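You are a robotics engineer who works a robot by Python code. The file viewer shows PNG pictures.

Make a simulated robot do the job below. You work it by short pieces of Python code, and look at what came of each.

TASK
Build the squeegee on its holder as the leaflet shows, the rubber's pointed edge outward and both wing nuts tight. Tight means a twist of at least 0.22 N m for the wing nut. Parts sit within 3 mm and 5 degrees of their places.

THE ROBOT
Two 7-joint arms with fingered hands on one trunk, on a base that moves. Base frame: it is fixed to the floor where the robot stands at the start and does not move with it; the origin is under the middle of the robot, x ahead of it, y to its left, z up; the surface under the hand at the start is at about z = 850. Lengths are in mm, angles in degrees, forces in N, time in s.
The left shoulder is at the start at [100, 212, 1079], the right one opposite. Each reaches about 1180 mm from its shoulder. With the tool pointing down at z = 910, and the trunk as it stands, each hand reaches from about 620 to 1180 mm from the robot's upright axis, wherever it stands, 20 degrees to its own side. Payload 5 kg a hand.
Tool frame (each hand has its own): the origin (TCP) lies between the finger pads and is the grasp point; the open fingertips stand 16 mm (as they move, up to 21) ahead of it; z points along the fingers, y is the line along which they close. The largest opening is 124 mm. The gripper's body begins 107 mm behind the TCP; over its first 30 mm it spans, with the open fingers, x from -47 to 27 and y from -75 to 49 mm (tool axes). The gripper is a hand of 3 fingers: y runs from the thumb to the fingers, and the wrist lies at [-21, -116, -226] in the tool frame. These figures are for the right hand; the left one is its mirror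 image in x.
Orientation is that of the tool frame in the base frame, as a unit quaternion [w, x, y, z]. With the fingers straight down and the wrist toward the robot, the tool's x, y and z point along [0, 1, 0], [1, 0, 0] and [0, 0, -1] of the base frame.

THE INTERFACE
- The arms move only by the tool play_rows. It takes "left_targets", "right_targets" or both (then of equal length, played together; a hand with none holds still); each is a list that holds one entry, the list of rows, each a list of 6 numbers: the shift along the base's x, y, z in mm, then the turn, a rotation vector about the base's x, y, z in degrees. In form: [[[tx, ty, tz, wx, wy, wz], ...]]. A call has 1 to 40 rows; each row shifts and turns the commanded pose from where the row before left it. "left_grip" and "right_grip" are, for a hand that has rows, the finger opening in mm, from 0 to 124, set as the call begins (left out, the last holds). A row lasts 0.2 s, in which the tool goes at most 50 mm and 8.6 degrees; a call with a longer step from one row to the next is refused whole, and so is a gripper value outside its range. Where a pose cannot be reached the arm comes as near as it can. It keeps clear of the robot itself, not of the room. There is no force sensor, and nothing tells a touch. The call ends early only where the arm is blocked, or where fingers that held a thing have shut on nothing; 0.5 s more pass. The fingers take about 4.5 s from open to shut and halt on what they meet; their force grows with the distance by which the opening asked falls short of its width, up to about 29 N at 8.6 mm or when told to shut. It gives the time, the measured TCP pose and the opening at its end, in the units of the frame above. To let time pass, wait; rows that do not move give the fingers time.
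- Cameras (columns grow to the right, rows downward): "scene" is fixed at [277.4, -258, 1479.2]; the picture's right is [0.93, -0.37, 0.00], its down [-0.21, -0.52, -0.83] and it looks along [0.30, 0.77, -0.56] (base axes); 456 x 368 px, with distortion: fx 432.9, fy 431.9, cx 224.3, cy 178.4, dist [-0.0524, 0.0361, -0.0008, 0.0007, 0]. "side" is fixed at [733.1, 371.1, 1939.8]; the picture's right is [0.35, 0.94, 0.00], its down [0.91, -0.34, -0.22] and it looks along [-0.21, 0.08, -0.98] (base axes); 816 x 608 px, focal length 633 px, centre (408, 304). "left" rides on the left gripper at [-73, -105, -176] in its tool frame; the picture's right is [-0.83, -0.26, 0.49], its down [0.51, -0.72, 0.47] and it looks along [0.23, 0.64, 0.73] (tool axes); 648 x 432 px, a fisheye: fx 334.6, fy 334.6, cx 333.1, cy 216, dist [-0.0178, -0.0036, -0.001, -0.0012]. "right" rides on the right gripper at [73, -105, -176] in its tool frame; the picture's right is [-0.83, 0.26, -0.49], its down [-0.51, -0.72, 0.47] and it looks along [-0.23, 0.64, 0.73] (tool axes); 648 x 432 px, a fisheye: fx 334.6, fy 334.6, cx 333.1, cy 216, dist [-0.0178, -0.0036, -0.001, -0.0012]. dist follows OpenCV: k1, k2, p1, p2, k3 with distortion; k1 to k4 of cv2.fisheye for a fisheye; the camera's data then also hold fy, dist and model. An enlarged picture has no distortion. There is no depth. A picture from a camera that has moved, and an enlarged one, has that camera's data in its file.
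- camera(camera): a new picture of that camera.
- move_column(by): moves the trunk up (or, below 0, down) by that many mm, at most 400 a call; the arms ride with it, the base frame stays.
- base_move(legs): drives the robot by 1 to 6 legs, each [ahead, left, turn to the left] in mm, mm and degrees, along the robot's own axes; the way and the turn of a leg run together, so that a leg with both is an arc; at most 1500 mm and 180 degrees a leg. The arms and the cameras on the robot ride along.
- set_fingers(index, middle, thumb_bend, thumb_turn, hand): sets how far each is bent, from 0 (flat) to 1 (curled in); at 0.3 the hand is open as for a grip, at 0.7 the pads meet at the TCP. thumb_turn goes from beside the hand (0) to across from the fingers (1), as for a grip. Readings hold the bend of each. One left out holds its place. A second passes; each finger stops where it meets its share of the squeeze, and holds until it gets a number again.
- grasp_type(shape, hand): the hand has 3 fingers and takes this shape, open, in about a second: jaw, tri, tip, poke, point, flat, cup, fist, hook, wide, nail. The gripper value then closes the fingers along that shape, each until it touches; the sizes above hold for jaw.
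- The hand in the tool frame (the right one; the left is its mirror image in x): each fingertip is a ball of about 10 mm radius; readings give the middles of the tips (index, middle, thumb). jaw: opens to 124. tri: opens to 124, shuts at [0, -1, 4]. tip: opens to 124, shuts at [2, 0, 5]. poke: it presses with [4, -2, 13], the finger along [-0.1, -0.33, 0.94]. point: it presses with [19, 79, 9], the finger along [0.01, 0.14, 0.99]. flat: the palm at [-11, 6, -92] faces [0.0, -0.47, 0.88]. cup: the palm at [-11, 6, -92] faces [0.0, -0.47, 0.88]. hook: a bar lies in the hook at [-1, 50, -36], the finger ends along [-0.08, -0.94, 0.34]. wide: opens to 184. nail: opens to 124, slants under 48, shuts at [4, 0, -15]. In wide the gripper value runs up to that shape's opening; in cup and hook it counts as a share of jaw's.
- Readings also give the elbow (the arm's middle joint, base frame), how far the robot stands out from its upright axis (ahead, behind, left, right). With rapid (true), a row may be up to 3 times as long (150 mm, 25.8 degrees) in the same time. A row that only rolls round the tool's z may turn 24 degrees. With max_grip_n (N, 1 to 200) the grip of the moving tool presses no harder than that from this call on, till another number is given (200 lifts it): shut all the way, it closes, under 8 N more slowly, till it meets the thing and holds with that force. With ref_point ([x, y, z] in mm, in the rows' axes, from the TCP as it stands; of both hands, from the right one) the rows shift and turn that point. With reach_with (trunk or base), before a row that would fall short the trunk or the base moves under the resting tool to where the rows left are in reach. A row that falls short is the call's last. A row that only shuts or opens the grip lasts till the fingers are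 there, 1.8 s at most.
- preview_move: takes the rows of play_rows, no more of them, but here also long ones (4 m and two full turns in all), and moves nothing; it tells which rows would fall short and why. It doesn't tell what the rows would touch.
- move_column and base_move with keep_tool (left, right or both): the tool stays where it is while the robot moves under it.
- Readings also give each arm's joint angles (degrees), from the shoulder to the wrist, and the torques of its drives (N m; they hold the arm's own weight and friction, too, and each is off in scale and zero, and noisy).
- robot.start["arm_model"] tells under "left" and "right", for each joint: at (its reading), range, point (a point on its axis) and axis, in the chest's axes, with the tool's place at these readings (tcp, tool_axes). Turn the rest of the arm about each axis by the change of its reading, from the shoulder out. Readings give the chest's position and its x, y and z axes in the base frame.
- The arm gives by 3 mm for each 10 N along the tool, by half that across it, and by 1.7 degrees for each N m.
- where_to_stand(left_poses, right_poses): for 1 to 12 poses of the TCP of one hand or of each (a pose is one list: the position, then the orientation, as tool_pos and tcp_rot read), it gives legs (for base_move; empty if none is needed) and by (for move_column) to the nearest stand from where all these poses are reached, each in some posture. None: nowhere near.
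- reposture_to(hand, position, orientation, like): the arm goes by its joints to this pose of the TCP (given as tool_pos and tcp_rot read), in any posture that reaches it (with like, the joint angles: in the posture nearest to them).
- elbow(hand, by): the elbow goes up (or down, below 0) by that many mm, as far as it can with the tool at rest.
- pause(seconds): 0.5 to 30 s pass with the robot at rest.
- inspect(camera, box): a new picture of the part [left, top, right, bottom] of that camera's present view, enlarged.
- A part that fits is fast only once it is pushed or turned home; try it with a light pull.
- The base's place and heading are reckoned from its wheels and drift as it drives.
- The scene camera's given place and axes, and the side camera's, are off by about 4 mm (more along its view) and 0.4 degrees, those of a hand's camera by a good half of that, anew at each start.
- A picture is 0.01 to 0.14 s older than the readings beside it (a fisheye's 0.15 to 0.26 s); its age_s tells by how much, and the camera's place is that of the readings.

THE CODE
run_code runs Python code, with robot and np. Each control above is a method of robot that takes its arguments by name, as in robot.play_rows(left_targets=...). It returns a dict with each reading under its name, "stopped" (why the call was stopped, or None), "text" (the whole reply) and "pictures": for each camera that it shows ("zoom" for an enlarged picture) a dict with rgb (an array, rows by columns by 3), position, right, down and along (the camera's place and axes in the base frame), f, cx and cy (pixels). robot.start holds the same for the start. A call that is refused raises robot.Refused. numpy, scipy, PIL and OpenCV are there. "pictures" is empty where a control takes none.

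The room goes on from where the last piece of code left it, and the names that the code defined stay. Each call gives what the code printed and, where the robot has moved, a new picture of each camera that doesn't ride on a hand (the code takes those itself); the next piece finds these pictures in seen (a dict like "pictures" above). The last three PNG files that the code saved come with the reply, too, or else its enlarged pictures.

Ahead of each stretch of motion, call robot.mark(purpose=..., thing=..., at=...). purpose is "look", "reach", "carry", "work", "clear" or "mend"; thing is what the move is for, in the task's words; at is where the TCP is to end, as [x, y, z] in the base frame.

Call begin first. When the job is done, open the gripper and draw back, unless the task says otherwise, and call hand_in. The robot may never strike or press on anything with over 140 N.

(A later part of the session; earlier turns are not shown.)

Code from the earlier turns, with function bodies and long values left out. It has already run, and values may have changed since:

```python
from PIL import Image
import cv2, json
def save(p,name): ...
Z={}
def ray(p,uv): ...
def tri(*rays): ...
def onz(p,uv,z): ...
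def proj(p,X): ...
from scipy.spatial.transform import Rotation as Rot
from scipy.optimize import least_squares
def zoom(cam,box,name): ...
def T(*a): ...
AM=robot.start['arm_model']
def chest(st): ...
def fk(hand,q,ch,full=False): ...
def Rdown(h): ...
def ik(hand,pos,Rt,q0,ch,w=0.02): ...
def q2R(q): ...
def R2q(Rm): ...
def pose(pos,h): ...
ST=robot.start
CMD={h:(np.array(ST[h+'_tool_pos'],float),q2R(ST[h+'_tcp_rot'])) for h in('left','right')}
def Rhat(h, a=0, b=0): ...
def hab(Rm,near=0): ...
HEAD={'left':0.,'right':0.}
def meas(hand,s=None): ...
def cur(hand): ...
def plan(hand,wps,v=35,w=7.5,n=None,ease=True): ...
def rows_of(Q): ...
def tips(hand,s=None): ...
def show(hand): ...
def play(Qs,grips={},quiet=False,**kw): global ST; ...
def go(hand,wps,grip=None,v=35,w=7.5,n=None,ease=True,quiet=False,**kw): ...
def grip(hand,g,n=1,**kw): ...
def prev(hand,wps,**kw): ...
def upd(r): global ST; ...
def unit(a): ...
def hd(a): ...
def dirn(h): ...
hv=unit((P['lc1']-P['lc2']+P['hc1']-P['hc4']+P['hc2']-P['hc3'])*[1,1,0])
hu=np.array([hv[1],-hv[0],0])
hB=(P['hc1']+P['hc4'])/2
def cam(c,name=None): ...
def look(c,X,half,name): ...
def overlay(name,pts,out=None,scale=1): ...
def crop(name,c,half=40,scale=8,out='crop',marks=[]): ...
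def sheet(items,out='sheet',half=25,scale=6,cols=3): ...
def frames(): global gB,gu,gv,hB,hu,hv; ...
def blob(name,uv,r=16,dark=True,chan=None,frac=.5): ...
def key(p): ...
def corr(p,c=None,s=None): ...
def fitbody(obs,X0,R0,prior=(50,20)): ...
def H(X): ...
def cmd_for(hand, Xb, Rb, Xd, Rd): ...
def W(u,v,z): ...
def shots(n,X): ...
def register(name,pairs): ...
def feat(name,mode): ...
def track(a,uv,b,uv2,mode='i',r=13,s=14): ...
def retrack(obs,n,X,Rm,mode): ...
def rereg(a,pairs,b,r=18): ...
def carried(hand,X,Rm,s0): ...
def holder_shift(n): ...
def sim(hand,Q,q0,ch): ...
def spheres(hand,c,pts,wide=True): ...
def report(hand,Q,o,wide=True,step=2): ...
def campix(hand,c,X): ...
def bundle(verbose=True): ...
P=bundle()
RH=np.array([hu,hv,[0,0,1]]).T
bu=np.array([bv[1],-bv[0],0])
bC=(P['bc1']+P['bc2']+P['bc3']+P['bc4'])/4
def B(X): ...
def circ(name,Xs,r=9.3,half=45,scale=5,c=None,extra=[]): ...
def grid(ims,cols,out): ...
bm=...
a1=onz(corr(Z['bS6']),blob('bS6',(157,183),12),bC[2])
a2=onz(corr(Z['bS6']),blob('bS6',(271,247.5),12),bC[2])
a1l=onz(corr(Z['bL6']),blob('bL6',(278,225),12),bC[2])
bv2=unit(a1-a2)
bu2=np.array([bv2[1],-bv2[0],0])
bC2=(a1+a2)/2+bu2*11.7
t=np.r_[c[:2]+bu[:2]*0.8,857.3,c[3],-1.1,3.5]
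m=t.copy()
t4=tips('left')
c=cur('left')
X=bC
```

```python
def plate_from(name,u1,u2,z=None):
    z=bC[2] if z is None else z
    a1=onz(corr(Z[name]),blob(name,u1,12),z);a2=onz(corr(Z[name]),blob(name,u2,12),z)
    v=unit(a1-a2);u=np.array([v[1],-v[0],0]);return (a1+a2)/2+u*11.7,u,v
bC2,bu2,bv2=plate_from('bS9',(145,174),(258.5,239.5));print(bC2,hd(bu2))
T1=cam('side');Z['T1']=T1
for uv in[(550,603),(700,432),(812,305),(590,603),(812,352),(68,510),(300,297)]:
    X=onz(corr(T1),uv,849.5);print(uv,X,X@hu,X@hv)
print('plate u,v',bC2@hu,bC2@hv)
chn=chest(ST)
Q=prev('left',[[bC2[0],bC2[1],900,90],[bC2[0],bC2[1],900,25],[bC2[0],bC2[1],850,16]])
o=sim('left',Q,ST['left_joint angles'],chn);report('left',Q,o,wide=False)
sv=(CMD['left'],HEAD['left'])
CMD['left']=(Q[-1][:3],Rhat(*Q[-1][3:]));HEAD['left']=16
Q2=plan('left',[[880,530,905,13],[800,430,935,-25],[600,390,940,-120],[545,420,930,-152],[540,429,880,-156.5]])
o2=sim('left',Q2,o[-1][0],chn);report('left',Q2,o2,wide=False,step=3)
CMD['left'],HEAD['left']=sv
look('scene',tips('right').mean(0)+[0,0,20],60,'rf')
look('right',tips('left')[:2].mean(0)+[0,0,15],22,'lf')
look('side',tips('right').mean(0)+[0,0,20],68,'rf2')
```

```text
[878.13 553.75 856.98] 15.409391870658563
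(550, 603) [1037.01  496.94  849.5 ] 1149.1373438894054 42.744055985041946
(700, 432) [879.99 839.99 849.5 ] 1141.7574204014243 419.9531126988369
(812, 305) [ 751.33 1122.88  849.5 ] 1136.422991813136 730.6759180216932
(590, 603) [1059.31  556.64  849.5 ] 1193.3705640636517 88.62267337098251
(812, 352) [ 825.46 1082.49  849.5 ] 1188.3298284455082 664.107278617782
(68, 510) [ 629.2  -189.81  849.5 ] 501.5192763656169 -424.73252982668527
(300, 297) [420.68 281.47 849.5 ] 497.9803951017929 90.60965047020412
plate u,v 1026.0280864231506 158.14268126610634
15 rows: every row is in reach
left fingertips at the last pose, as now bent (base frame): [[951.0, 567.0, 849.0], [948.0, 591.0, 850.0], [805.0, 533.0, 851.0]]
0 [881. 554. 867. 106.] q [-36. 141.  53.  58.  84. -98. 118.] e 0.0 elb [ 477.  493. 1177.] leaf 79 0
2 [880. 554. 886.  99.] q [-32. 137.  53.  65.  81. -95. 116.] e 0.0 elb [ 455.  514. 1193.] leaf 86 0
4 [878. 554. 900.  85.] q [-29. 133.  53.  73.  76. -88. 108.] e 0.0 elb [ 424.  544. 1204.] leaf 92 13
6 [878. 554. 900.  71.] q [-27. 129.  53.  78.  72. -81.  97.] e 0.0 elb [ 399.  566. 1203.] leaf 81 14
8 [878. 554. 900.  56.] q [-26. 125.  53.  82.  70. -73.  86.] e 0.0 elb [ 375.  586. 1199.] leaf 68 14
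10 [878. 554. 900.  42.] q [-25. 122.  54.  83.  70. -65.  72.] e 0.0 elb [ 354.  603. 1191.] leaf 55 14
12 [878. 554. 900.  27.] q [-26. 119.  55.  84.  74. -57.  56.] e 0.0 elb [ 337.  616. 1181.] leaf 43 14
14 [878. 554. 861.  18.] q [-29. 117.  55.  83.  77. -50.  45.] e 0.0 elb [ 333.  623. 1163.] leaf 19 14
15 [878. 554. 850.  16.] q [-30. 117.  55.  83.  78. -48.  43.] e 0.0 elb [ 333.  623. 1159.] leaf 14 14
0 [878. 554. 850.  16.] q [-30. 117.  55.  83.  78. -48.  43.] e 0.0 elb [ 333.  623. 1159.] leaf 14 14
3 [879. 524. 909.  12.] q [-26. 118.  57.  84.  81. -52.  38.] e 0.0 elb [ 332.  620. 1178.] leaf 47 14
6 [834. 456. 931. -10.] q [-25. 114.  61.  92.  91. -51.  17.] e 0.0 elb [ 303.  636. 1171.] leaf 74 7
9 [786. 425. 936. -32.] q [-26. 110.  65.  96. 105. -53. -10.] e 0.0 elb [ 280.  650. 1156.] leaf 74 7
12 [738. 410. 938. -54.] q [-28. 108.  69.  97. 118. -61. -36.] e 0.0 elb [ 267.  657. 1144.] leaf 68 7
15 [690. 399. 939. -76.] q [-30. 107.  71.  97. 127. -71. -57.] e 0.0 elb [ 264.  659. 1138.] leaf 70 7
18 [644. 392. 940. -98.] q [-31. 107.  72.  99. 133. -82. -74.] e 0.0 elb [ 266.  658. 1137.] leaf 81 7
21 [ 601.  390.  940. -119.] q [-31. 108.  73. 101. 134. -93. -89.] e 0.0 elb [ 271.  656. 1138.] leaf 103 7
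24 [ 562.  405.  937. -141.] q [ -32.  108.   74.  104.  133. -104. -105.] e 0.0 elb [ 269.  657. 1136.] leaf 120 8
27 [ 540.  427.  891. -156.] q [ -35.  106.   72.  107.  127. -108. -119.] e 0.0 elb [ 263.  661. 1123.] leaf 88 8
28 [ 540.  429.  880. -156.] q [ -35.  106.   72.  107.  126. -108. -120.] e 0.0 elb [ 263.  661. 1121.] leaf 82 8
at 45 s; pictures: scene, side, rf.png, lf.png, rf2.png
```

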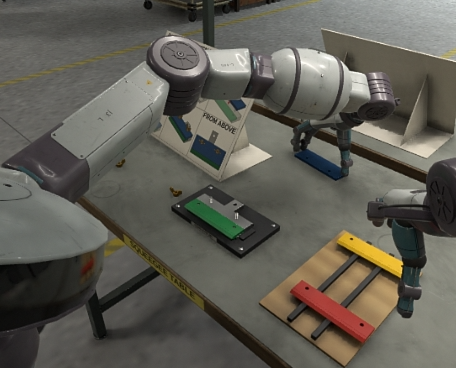

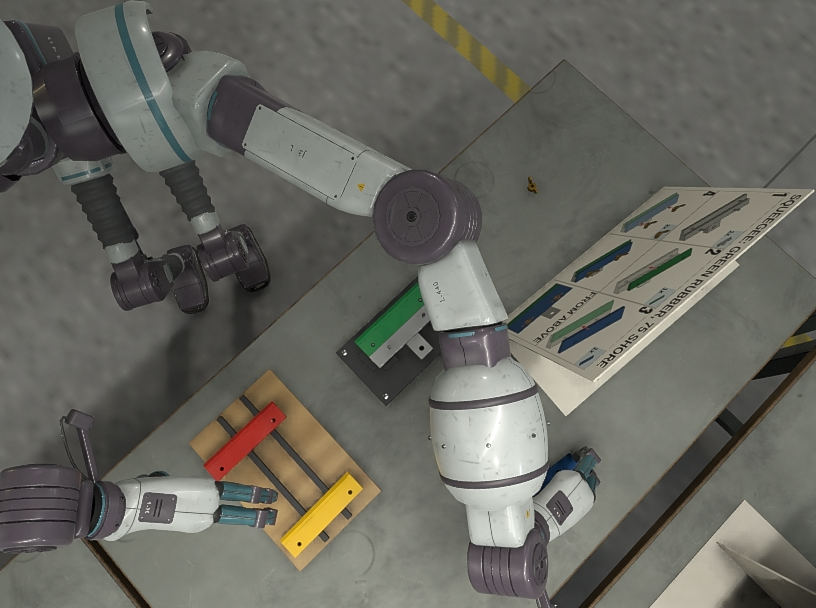

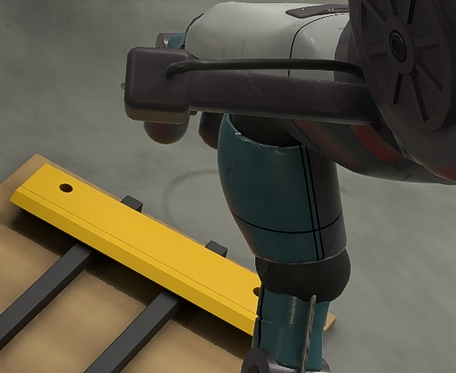

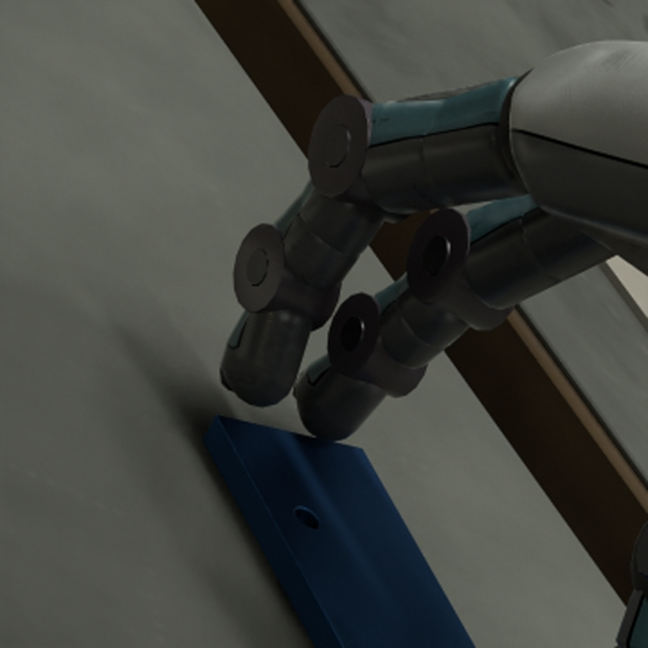

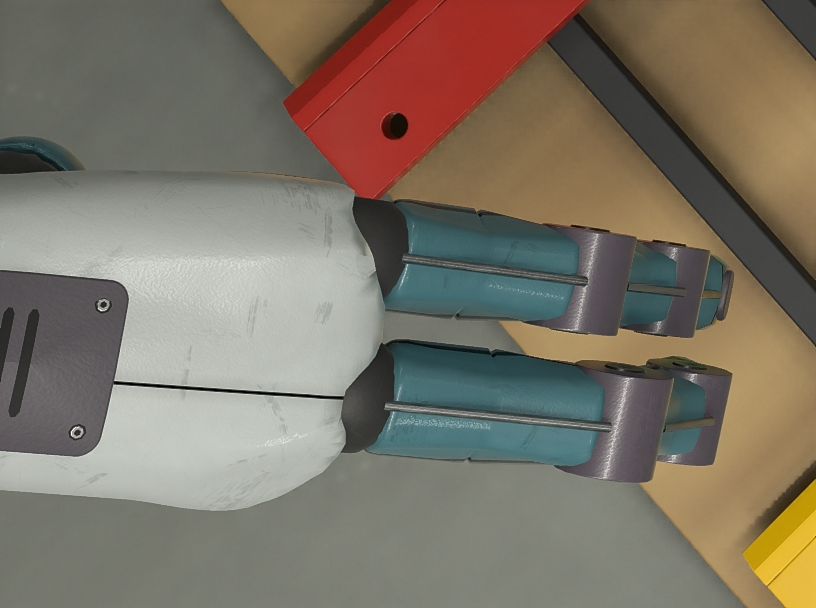

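```python
def ik_elb(hand,pos,Rt,q0,ch,ez):
    lo,hi=np.array(AM[hand]['range']).T
    def f(q):
        p,Rr,pts,_=fk(hand,q,ch,True)
        return np.r_[p-pos,np.degrees(Rot.from_matrix(Rr@Rt.T).as_rotvec())*3,(pts[3][2]-ez)*.2]
    s=least_squares(f,np.clip(q0,lo+.01,hi-.01),bounds=(lo,hi));return s.x
for ez in(1160,1220,1280,1320):
    q=ik_elb('left',Q[-1][:3],Rhat(16),o[-1][0],chn,ez);oo=sim('left',Q[-1:],q,chn);report('left',Q[-1:],oo,wide=False)
q=ik_elb('left',Q[-1][:3],Rhat(16),o[-1][0],chn,1270)
o2=sim('left',Q2,q,chn);report('left',Q2,o2,wide=False,step=4)
# check the sphere model against the side picture
pts=fk('left',ST['left_joint angles'],chn,True)[2];im=np.ascontiguousarray(T1['rgb']).astype(np.uint8).copy();p=corr(T1)
for X,r in spheres('left',cur('left'),pts):
    uv=proj(p,X)[0];cv2.circle(im,(int(uv[0]),int(uv[1])),int(r*p['f']/((X-p['position'])@p['along'])),(255,0,255),1)
Image.fromarray(im).save('m1.png')
S1=cam('scene');im=np.ascontiguousarray(S1['rgb']).astype(np.uint8).copy();p=corr(S1);im=cv2.resize(im,None,fx=2,fy=2)
for X,r in spheres('left',cur('left'),pts):
    uv=proj(p,X)[0]*2;cv2.circle(im,(int(uv[0]),int(uv[1])),int(2*r*p['f']/((X-p['position'])@p['along'])),(255,0,255),1)
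Image.fromarray(im).save('m2.png')
```

```text
0 [878. 554. 850.  16.] q [-30. 117.  55.  83.  78. -48.  43.] e 0.0 elb [ 334.  623. 1160.] leaf 14 14
0 [878. 554. 850.  16.] q [-18. 124.  34.  83.  86. -39.  45.] e 0.0 elb [ 346.  599. 1220.] leaf 19 15
0 [878. 554. 850.  16.] q [-11. 133.  16.  83.  99. -28.  44.] e 0.0 elb [ 368.  555. 1280.] leaf 25 15
0 [878. 554. 850.  16.] q [ -9. 142.   3.  83. 116. -18.  37.] e 0.0 elb [ 393.  506. 1320.] leaf 25 7
0 [878. 554. 850.  16.] q [-12. 131.  19.  83.  96. -30.  45.] e 0.0 elb [ 364.  565. 1270.] leaf 24 15
4 [867. 497. 920.   5.] q [ -6. 129.  24.  87. 102. -35.  30.] e 0.0 elb [ 335.  575. 1287.] leaf 60 7
8 [801. 430. 935. -25.] q [ -6. 118.  35.  95. 113. -41.  -5.] e 0.0 elb [ 287.  623. 1242.] leaf 78 7
12 [738. 410. 938. -54.] q [-10. 112.  44.  97. 128. -54. -41.] e 0.0 elb [ 265.  646. 1200.] leaf 68 7
16 [675. 396. 939. -83.] q [-13. 110.  49.  98. 137. -70. -68.] e 0.0 elb [ 261.  651. 1186.] leaf 72 7
20 [ 615.  390.  940. -112.] q [-14. 111.  51. 100. 139. -85. -89.] e 0.0 elb [ 266.  650. 1185.] leaf 94 7
24 [ 562.  405.  937. -141.] q [ -15.  110.   52.  104.  137. -100. -110.] e 0.0 elb [ 265.  650. 1183.] leaf 120 8
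28 [ 540.  429.  880. -156.] q [ -19.  109.   51.  107.  129. -103. -124.] e 0.0 elb [ 263.  654. 1166.] leaf 82 8
at 45 s; pictures: m1.png, m2.png
```

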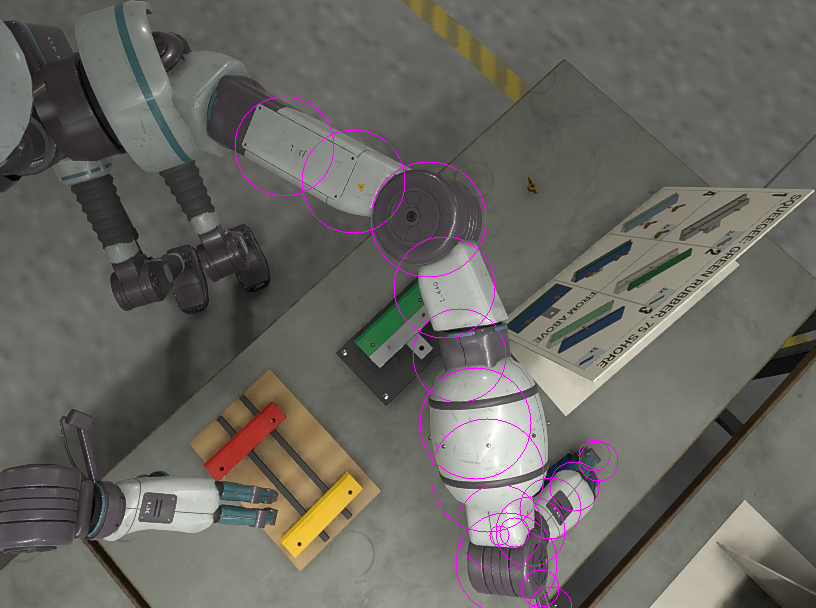

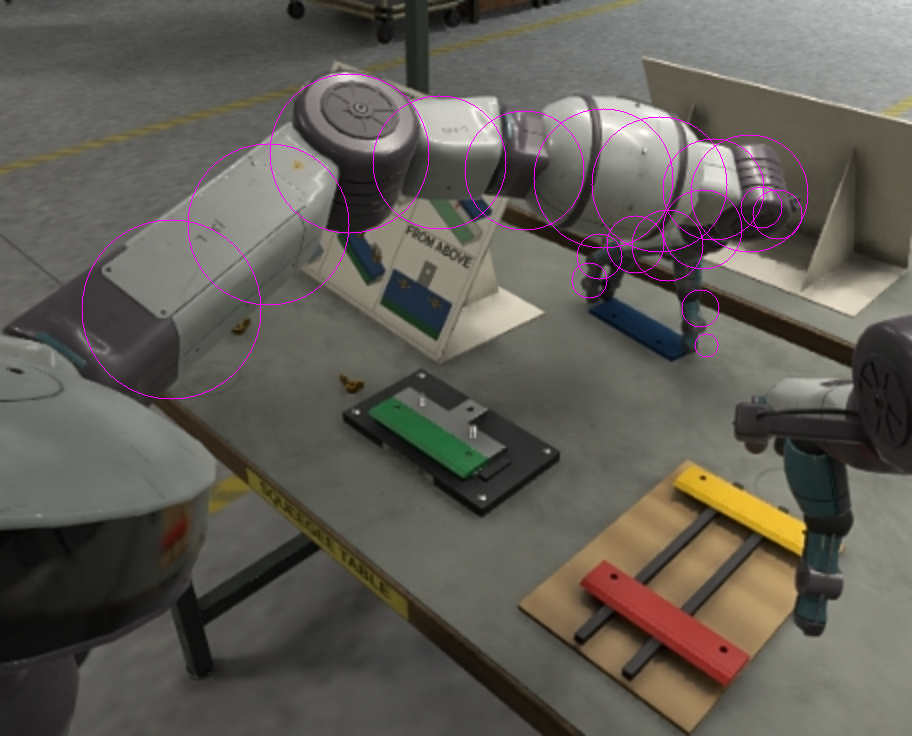

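```python
def UV(u,v,z):return hu*u+hv*v+np.array([0,0,z])
look('right',UV(1160,60,850),70,'eR');look('scene',UV(1160,60,850),50,'eS');look('left',UV(1160,120,850),120,'eL')
pts=[UV(u,v,849.5) for u in(1140,1150,1190) for v in range(0,260,20)]
for n in('eR','eS','eL'):overlay(n,pts)
for uv in[(745,501),(655,606)]:
    X=onz(corr(T1),uv,849.5);print(uv,X,X@hu,X@hv)
X=T('S0',(324,30),'T0',(816,562),'x') if 0 else None
```

```text
(745, 501) [1006.35  859.62  849.5 ] 1265.4805827308296 387.6225064795831
(655, 606) [1099.54  651.72  849.5 ] 1268.1427412317157 159.8051722992934
at 45 s; pictures: eR.png, eS.png, eL.png
```

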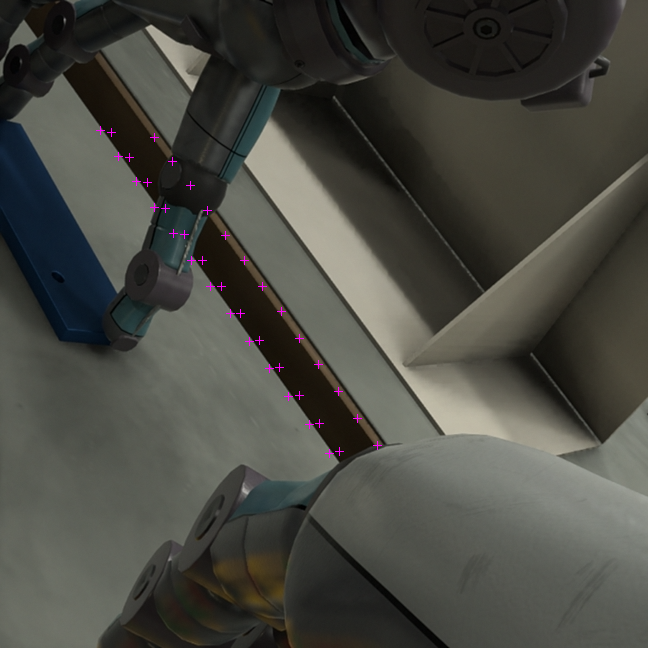

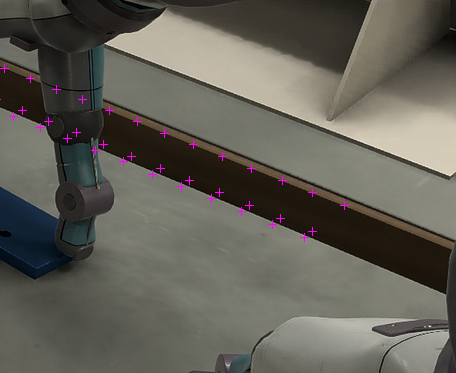

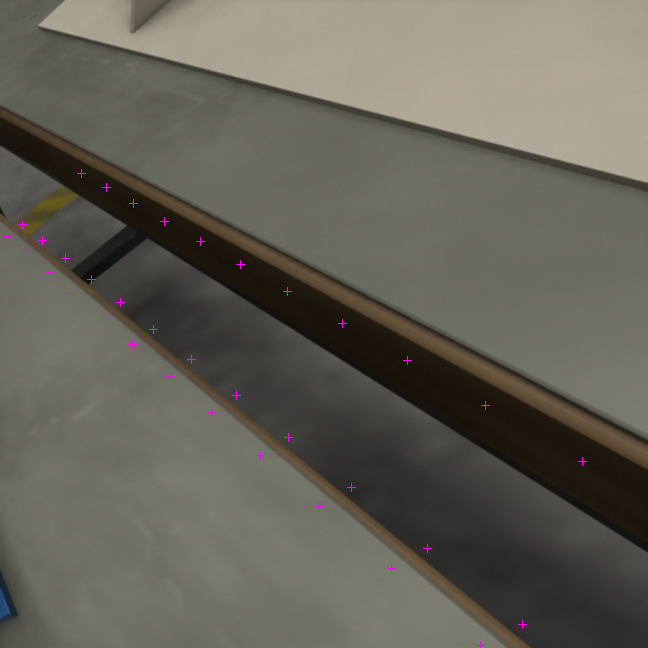

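```python
c=cur('left');t=np.r_[(bC2+bu2*2.5+bv2*0.3)[:2],855.4,hd(bv2)+0.3,-0.8,2.5]
robot.mark(purpose='mend',thing='blue clamp plate',at=t[:3].tolist())
play({'left':np.array([c+(t-c)*s for s in(0,0,0,.1,.35,.65,.9,1)])},{'left':154})
print(B(tips('left')))
grip('left',140,n=7,max_grip_n=10)
print(B(tips('left')))
look('left',bC,150,'bL10');look('right',bC,54,'bR10');look('scene',bC+[0,0,10],45,'bS10')
t4=tips('left')
grid([circ(n,t4[:2],half=55,scale=4,extra=[P['bc1'],P['b1']]) for n in('bL10','bR10','bS10')]+[circ(n,t4[2],10.3,half=55,scale=4,extra=[P['bc4'],P['bc3']]) for n in('bL10','bR10','bS10')],3,'sheet')
c=cur('left');e=UV(1078,50,c[2])
Q=prev('left',[[*UV(1040,100,c[2]),75,c[4],c[5]],[*e,hd(hu),c[4],c[5]]],v=20,w=7)
o=sim('left',Q,ST['left_joint angles'],chest(ST));report('left',Q,o)
```

```text
left t 47.4 meas [880.2 554.6 854.7] [105.63  -0.8    2.44] cmd [880.46 554.7  855.4  105.71  -0.8    2.5 ] gap 154.4 stopped None
  tips [[-8.7, 85.6, -5.9], [16.7, 87.1, -5.1], [-0.3, -87.2, -7.1]] bend [0.24, 0.24, 0.0, 1.0]
  q [-36.0, 139.7, 53.1, 60.3, 82.9, -96.5, 119.7] tau [46.58, 6.77, 12.07, -5.9, -1.13, -0.17, 0.24] elbow [475.4, 497.3, 1173.5] chest [84.3, -0.0, 1091.3]
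[[  9.59  91.61 861.42]
 [-15.81  93.24 861.72]
 [  0.37 -81.15 860.57]]
left t 49.5 meas [880.4 555.  857.7] [105.62  -1.02   2.41] cmd [880.46 554.7  855.4  105.71  -0.8    2.5 ] gap 145.5 stopped None
  tips [[-8.3, 82.7, -2.1], [15.2, 83.0, -2.0], [-0.1, -82.6, -3.7]] bend [0.26, 0.26, 0.01, 1.0]
  q [-35.9, 139.8, 53.1, 60.3, 82.8, -96.6, 119.7] tau [42.96, 5.85, 10.72, -4.72, -0.59, -0.12, 0.21] elbow [474.1, 499.5, 1174.5] chest [84.0, -0.2, 1091.3]
[[  9.32  89.09 860.93]
 [-14.16  89.49 861.82]
 [  0.35 -76.18 859.92]]
14 rows: every row is in reach
left fingertips at the last pose, as now bent (base frame): [[1047.0, 501.0, 858.0], [1038.0, 523.0, 859.0], [892.0, 442.0, 858.0]]
0 [880. 555. 855. 106.] q [-36. 140.  53.  60.  83. -97. 120.] e 0.0 elb [ 473.  498. 1174.] leaf 52 0
2 [888. 541. 855.  99.] q [-35. 140.  53.  63.  81. -94. 116.] e 0.0 elb [ 470.  500. 1179.] leaf 70 0
4 [903. 518. 855.  85.] q [-34. 139.  53.  68.  77. -88. 109.] e 0.0 elb [ 464.  505. 1185.] leaf 110 0
6 [918. 503. 855.  71.] q [-33. 137.  53.  71.  74. -81. 100.] e 0.0 elb [ 457.  514. 1188.] leaf 114 13
8 [933. 491. 855.  58.] q [-33. 136.  53.  73.  72. -73.  90.] e 0.0 elb [ 449.  523. 1188.] leaf 110 13
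10 [947. 482. 855.  44.] q [-33. 135.  54.  74.  71. -65.  79.] e 0.0 elb [ 442.  532. 1184.] leaf 101 13
12 [962. 476. 855.  30.] q [-34. 133.  56.  73.  73. -57.  64.] e 0.0 elb [ 436.  540. 1177.] leaf 87 13
14 [969. 475. 855.  23.] q [-35. 133.  57.  72.  75. -53.  56.] e 0.0 elb [ 435.  543. 1172.] leaf 78 13
at 50 s; pictures: scene, side, bR10.png, bS10.png, sheet.png
```

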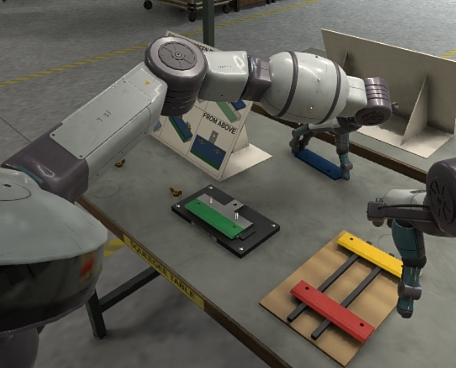

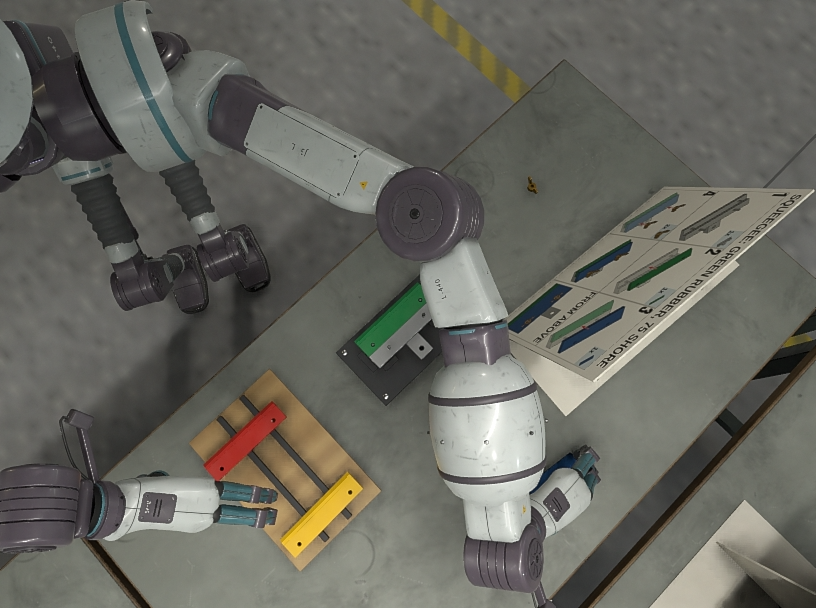

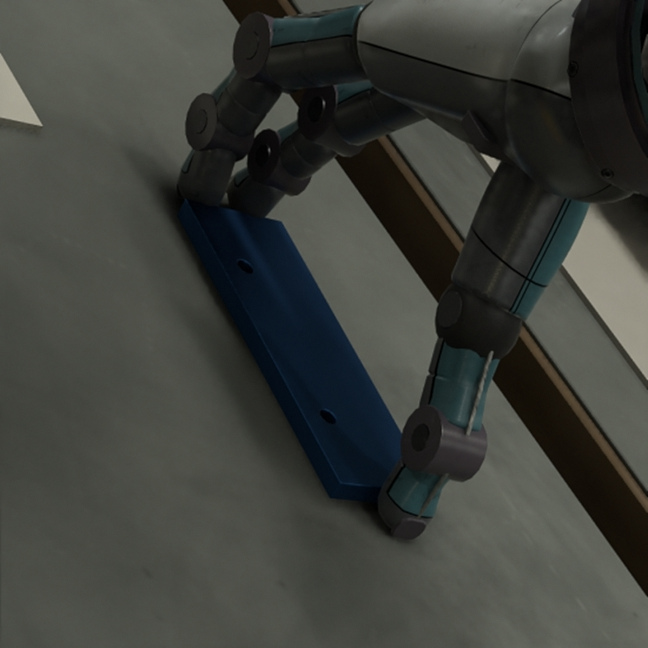

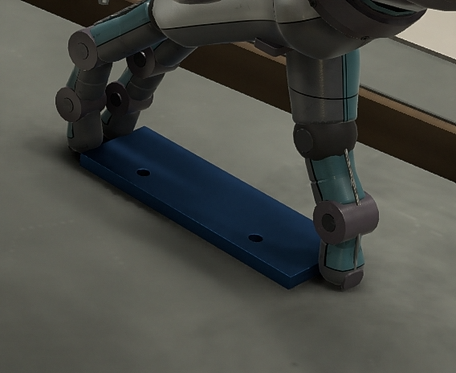

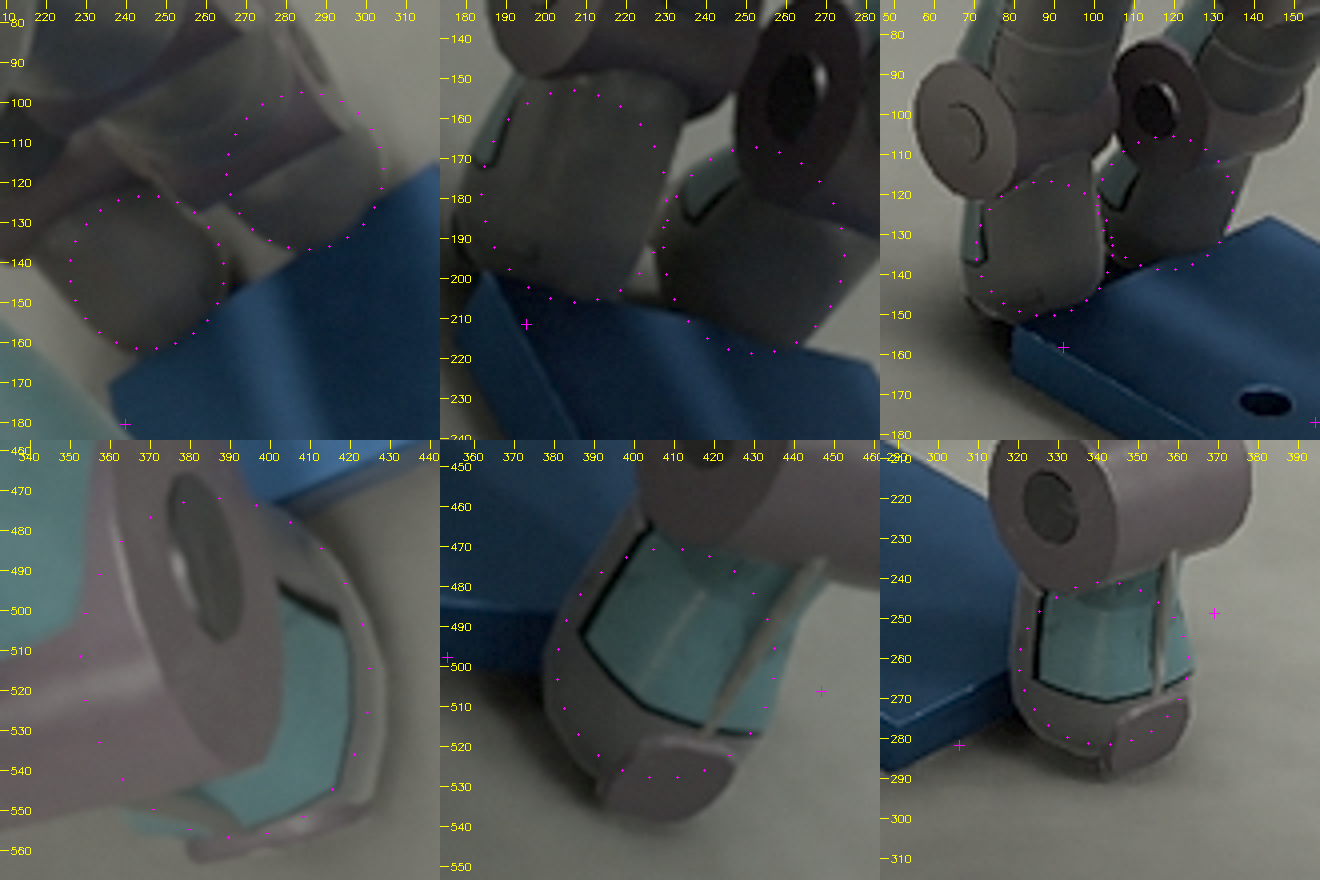

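```python
c=cur('left');z=c[2]+0.9;e=UV(1078,50,z)
robot.mark(purpose='mend',thing='blue clamp plate',at=e.tolist())
go('left',[[*UV(1040,100,z),75,c[4],c[5]],[*e,hd(hu),c[4],c[5]]],v=16,w=6)
def U(X):return np.atleast_2d(X)@RH
print(U(tips('left')))
X=UV(1078,50,857)
look('left',X,150,'bL11');look('right',X,60,'bR11');look('scene',X+[0,0,10],45,'bS11')
```

```text
left t 53.1 meas [967.3 475.8 858.4] [23.74 -1.08  2.76] cmd [968.87 475.26 856.3   23.47  -0.8    2.5 ] gap 145.3 stopped None
  tips [[-9.5, 81.4, -1.6], [15.7, 81.8, -0.2], [-0.1, -82.6, -3.7]] bend [0.26, 0.26, 0.02, 1.0]
  q [-34.5, 132.4, 57.3, 72.1, 74.5, -53.4, 56.4] tau [42.33, 8.75, 15.18, -4.37, -0.53, 1.26, 0.21] elbow [435.2, 543.7, 1170.8] chest [83.8, -0.8, 1089.2]
[[1158.18   41.93  861.07]
 [1158.47   67.17  860.89]
 [ 994.12   50.46  860.54]]
at 53 s; pictures: scene, side, bL11.png, bR11.png, bS11.png
```

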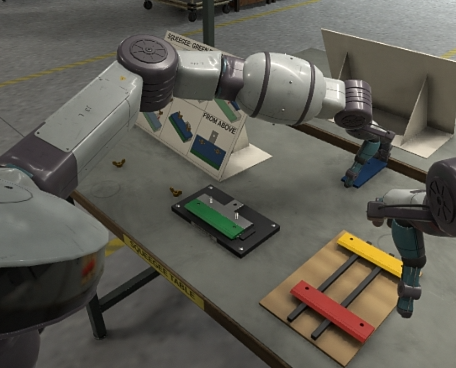

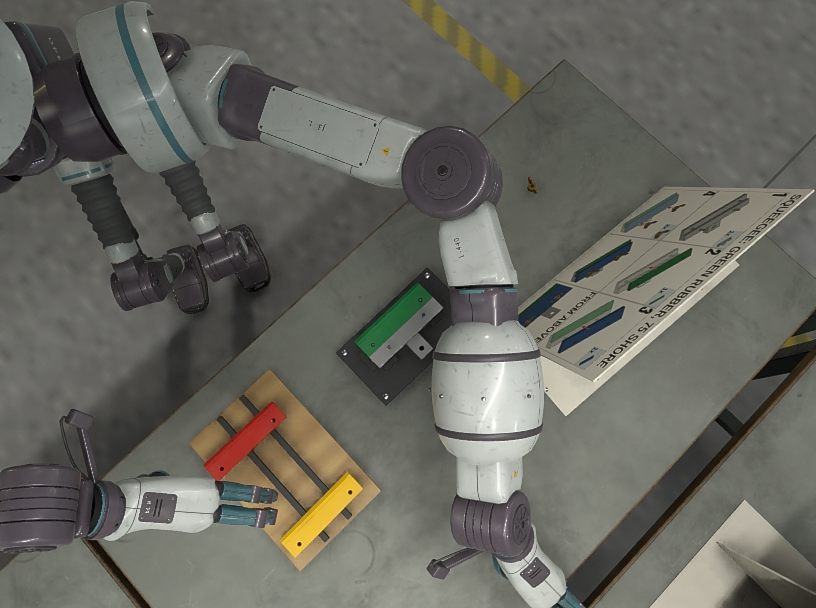

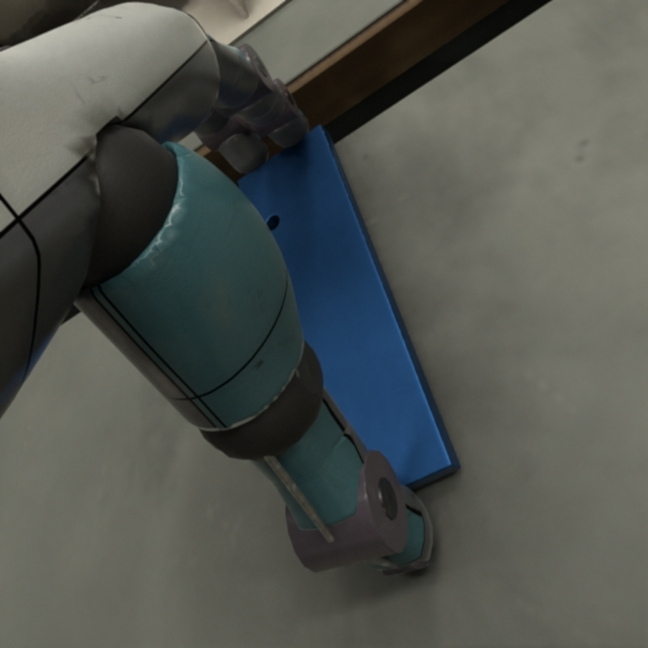

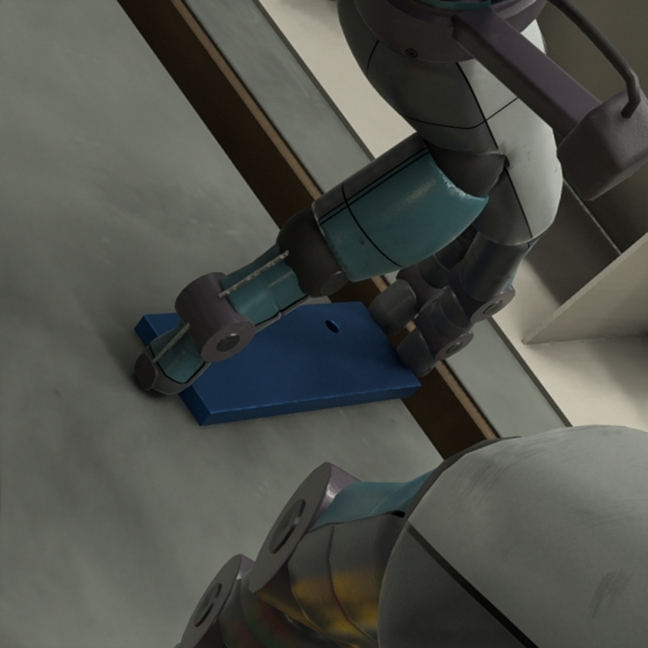

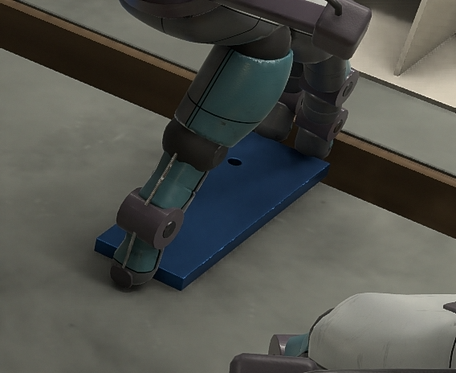

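```python
c=cur('left');t=c.copy();t[2]=852.2;t[4]=2.0;t[:2]-=hu[:2]*0.8
robot.mark(purpose='mend',thing='blue clamp plate',at=t[:3].tolist())
play({'left':np.array([c+(t-c)*s for s in(0,0,0.05,.4,.8,1)])},{'left':154})
print(U(tips('left')))
grip('left',140,n=7,max_grip_n=12)
print(U(tips('left')))
look('left',X,150,'bL12');look('right',X,48,'bR12');look('scene',X+[0,0,10],45,'bS12')
```

```text
left t 55.3 meas [967.7 475.2 852.7] [23.64  1.73  2.43] cmd [968.14 474.94 852.2   23.47   2.     2.5 ] gap 154.5 stopped None
  tips [[-9.4, 85.8, -5.9], [16.2, 86.1, -4.4], [-0.1, -88.4, -7.1]] bend [0.24, 0.24, 0.0, 1.0]
  q [-35.4, 133.3, 58.0, 69.5, 78.6, -54.5, 52.8] tau [44.89, 6.73, 15.22, -4.36, -0.9, 1.26, 0.3] elbow [438.8, 540.7, 1165.9] chest [84.1, -0.8, 1089.2]
[[1162.86   41.02  855.61]
 [1163.07   66.67  855.19]
 [ 988.76   49.75  862.45]]
left t 57.4 meas [967.5 475.2 852.7] [23.71  1.69  2.59] cmd [968.14 474.94 852.2   23.47   2.     2.5 ] gap 148.1 stopped None
  tips [[-9.0, 82.7, -2.9], [16.0, 83.5, -1.9], [-0.3, -82.8, -4.6]] bend [0.26, 0.26, 0.0, 1.0]
  q [-35.4, 133.3, 58.0, 69.5, 78.5, -54.5, 52.9] tau [43.29, 7.13, 14.95, -4.42, -0.77, 1.2, 0.17] elbow [438.8, 540.7, 1165.9] chest [83.8, -0.9, 1089.2]
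[[1159.49   41.71  852.75]
 [1160.19   66.73  852.85]
 [ 994.09   49.65  859.72]]
at 57 s; pictures: scene, side, bL12.png, bR12.png, bS12.png
```

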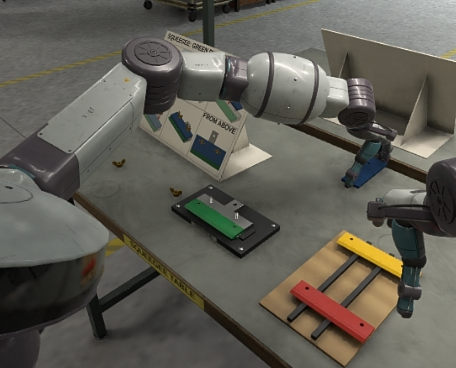

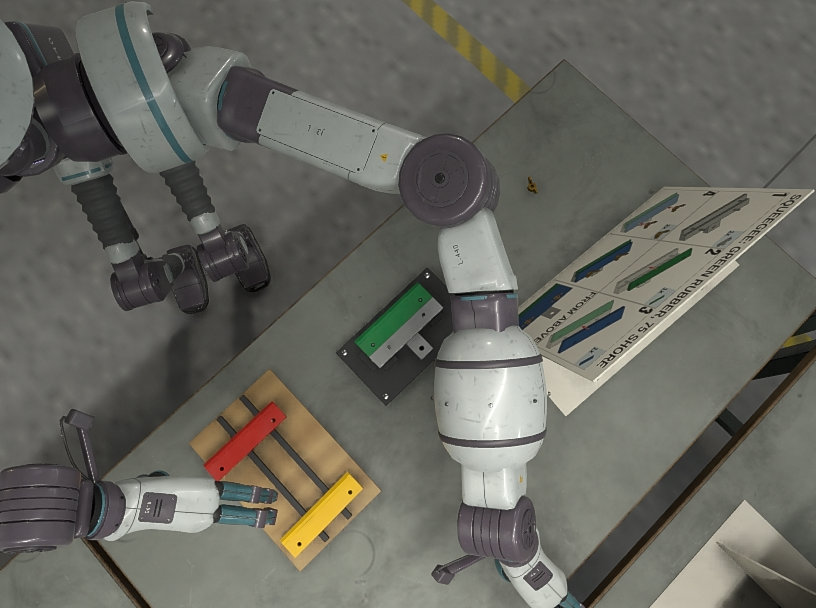

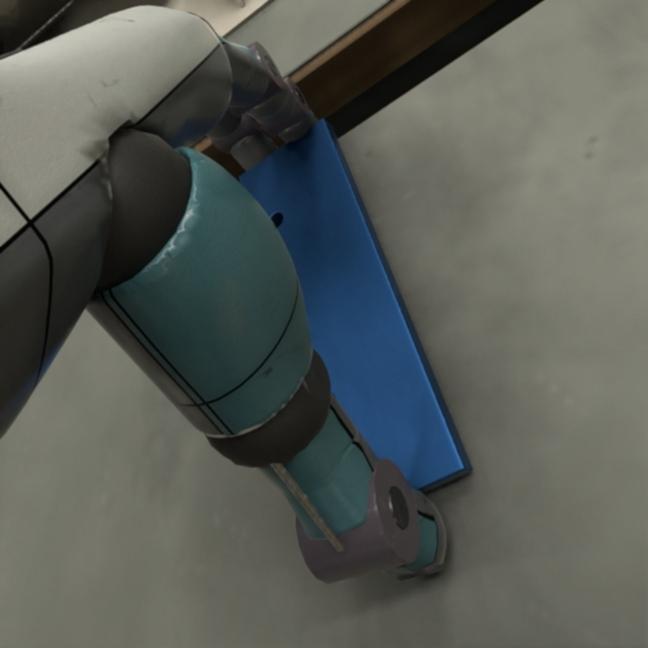

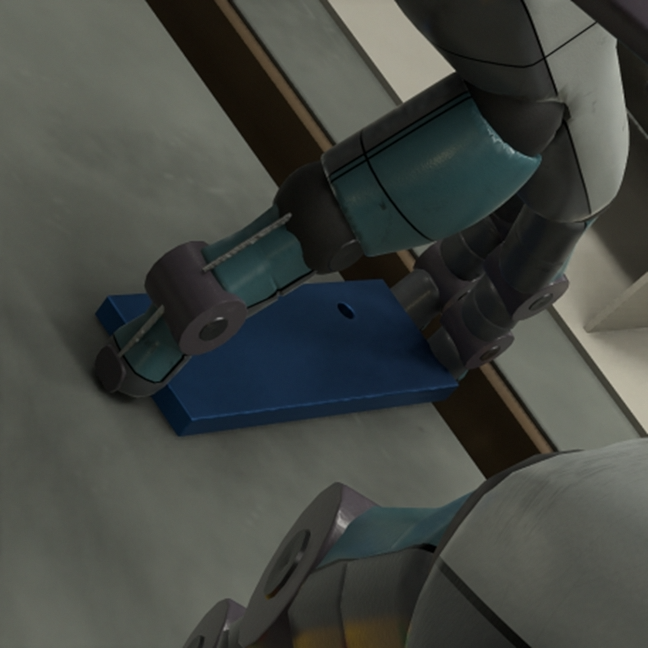

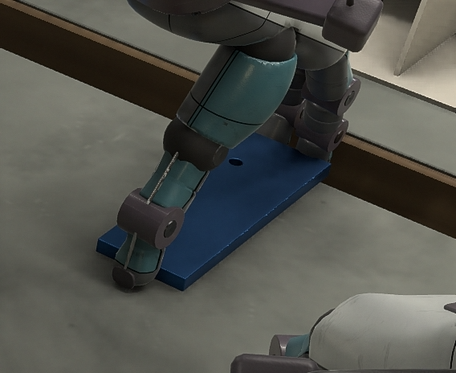

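```python
c=cur('left');sG=ST
robot.mark(purpose='carry',thing='blue clamp plate',at=[float(hB[0]),float(hB[1]),883.])
play({'left':np.array([c+np.r_[0,0,dz,0,0,0] for dz in(0,1,3,6.5,11,14)])})
print(U(tips('left')))
look('left',X+[0,0,14],150,'bL13');look('right',X,48,'bR13');look('scene',X+[0,0,10],45,'bS13')
```

```text
left t 58.9 meas [966.8 474.2 865.5] [23.71  1.79  2.53] cmd [968.14 474.94 866.2   23.47   2.     2.5 ] gap 148.0 stopped None
  tips [[-9.2, 82.8, -2.9], [16.0, 83.5, -1.9], [-0.3, -82.8, -4.6]] bend [0.26, 0.25, 0.0, 1.0]
  q [-34.4, 133.3, 58.1, 69.7, 79.1, -55.4, 52.3] tau [45.71, 7.98, 16.02, -5.16, -0.8, 1.2, 0.17] elbow [440.5, 537.2, 1175.1] chest [84.2, -0.8, 1089.2]
[[1158.55   40.87  865.41]
 [1159.15   66.1   865.5 ]
 [ 993.06   49.01  872.66]]
at 59 s; pictures: scene, side, bL13.png, bR13.png, bS13.png
```

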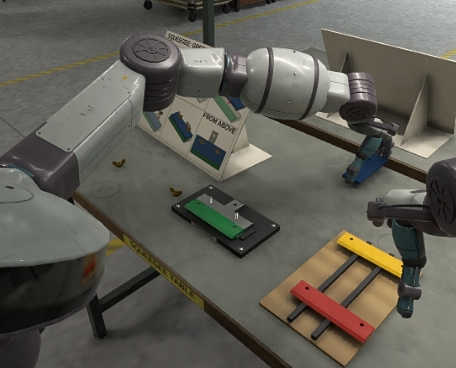

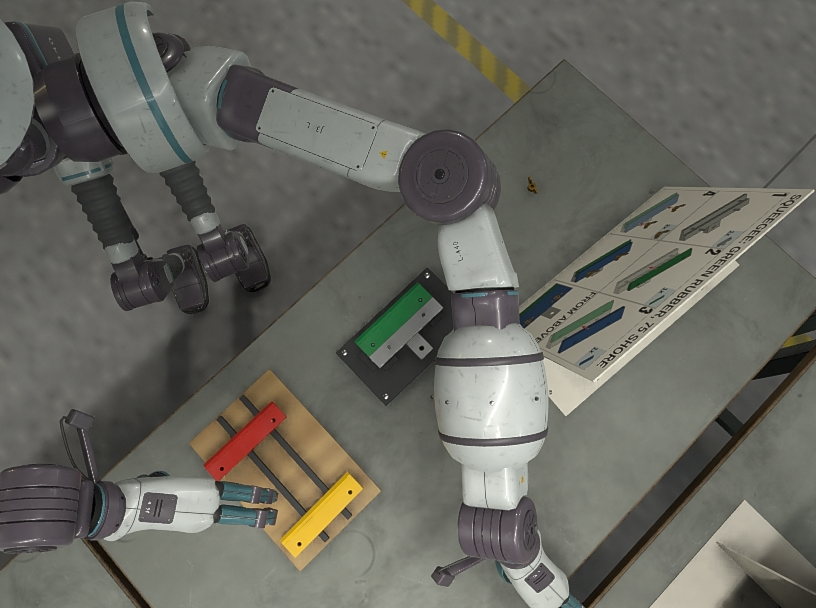

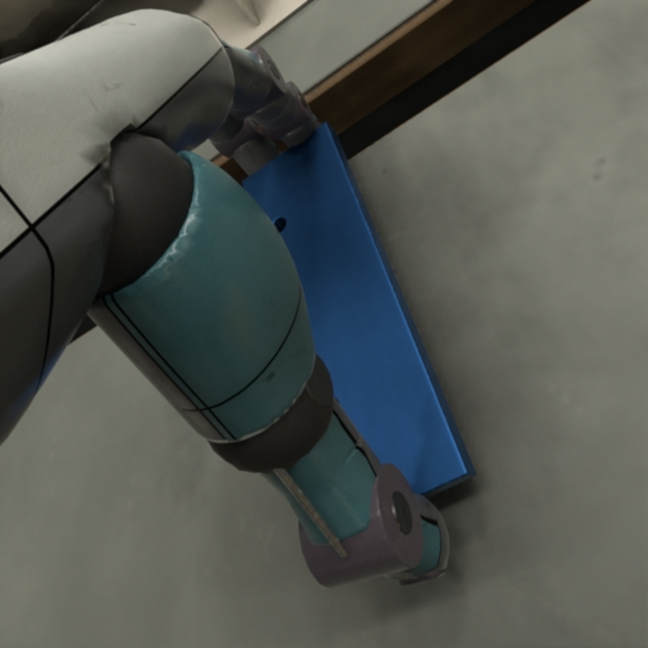

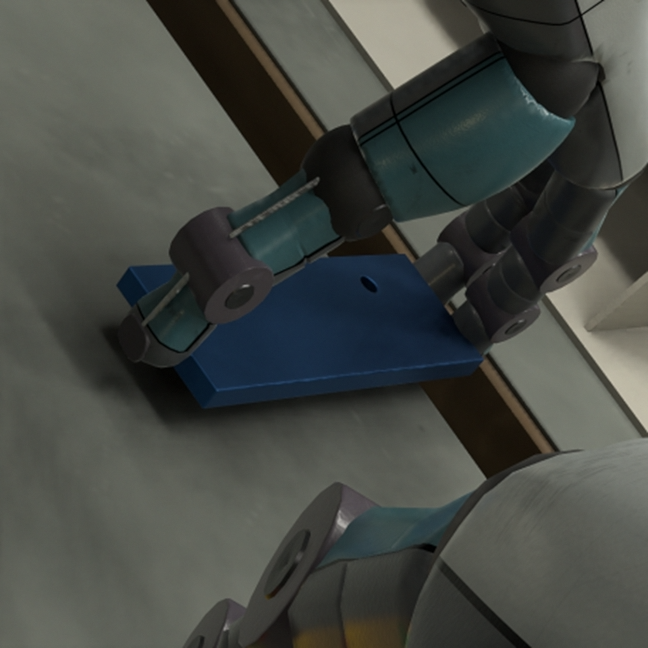

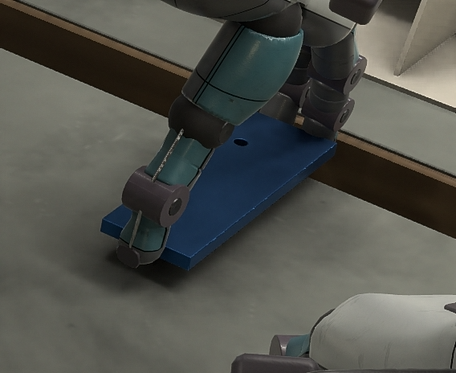

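```python
bm['bb2']=(24.6,74.45,-7.8);bm['bb3']=(24.6,-74.45,-7.8)
ob=[('bL13',(325,122),'bc2'),('bL13',(467,473),'bc3'),('bR13',(369,284.5),'b1'),('bR13',(406,254),'bc1'),('bR13',(483,358),'bc2'),('bR13',(215,391),'bc3'),('bR13',(203,408),'bb3'),('bR13',(130,266),'bc4'),('bR13',(116,284),'bb4'),('bS13',(240.5,142.5),'b1'),('bS13',(338,141),'bc2'),('bS13',(191,257),'bc3'),('bS13',(102,219),'bc4')]
R0=np.array([-hv,hu,[0,0,1]]).T
Xb,Rb=fitbody([(k,uv,bm[n]) for k,uv,n in ob],UV(1077,50,870),R0)
print(U(Xb),np.degrees(Rot.from_matrix(R0.T@Rb).as_rotvec()))
p,Rm=meas('left');print('in tool',Rm.T@(Xb-p));BT=(Rm.T@(Xb-p),Rm.T@Rb)
look('side',hB,68,'hT13');sh=holder_shift('hT13');print(sh);print('studs',H([P['s1'],P['s2']]))
Rd=np.array([-hu,-hv,[0,0,1]]).T
sc=(P['s1']+P['s2'])/2+RH@sh.mean(0)
Xd=sc-hu*11.7+[0,0,7.8+9]
c=cmd_for('left',Xb,Rb,Xd,Rd);print(c)
Q=prev('left',[[820,425,893,-12,c[4],c[5]],[660,405,918,-50,c[4],c[5]],[c[0]+20,c[1]-6,916,c[3]+2,c[4],c[5]],c],v=26,w=6)
o=sim('left',Q,ST['left_joint angles'],chest(ST));report('left',Q,o)
```

```text
res px [-0.64  0.87 -1.17  0.71  0.59 -0.42 -0.3  -0.95  0.72  0.59  1.31 -1.09
 -1.29  0.04 -0.16  0.19  0.32  1.21  1.45  0.34 -0.86  2.4   0.19  1.03
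  1.74  0.06] sd [0.2  0.24 0.21 0.26 0.14 0.09]
[[1075.64   52.33  870.55]] [ 0.06 -0.48  0.28]
in tool [ 2.7  -0.18 -4.94]
[[-0.35  0.36  0.  ]
 [-0.15  0.46  0.  ]]
studs [[ 12.3   40.03 895.05]
 [ 12.29 -40.02 895.06]]
[539.41 429.44 907.48 -66.79   2.06   2.98]
20 rows: every row is in reach
left fingertips at the last pose, as now bent (base frame): [[564.0, 350.0, 907.0], [587.0, 360.0, 907.0], [506.0, 506.0, 915.0]]
0 [968. 475. 866.  23.] q [-35. 133.  58.  69.  80. -55.  51.] e 0.0 elb [ 439.  537. 1173.] leaf 79 13
2 [945. 465. 871.  18.] q [-33. 130.  58.  75.  79. -54.  48.] e 0.0 elb [ 418.  556. 1176.] leaf 79 13
4 [899. 447. 879.   7.] q [-30. 124.  59.  84.  80. -53.  40.] e 0.0 elb [ 378.  589. 1177.] leaf 80 14
6 [852. 432. 888.  -4.] q [-28. 118.  60.  92.  83. -52.  29.] e 0.0 elb [ 338.  617. 1171.] leaf 86 14
8 [803. 422. 896. -16.] q [-26. 113.  61.  99.  87. -52.  16.] e 0.0 elb [ 299.  640. 1160.] leaf 100 14
10 [758. 414. 905. -28.] q [-25. 108.  63. 103.  94. -53.   2.] e 0.0 elb [ 264.  656. 1147.] leaf 103 7
12 [711. 408. 914. -39.] q [-24. 103.  64. 107. 101. -56. -12.] e 0.0 elb [ 232.  669. 1133.] leaf 105 2
14 [661. 405. 918. -50.] q [-23.  99.  66. 112. 107. -60. -24.] e 0.0 elb [ 198.  679. 1117.] leaf 99 2
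16 [611. 411. 918. -58.] q [-22.  93.  67. 115. 111. -65. -33.] e 0.0 elb [ 160.  687. 1097.] leaf 100 2
18 [562. 423. 916. -65.] q [-21.  88.  68. 119. 113. -70. -40.] e 0.0 elb [ 120.  690. 1074.] leaf 111 2
20 [539. 429. 907. -67.] q [-21.  85.  68. 120. 114. -72. -43.] e 0.0 elb [  99.  690. 1060.] leaf 116 2
at 59 s; pictures: scene, side, hT13.png
```

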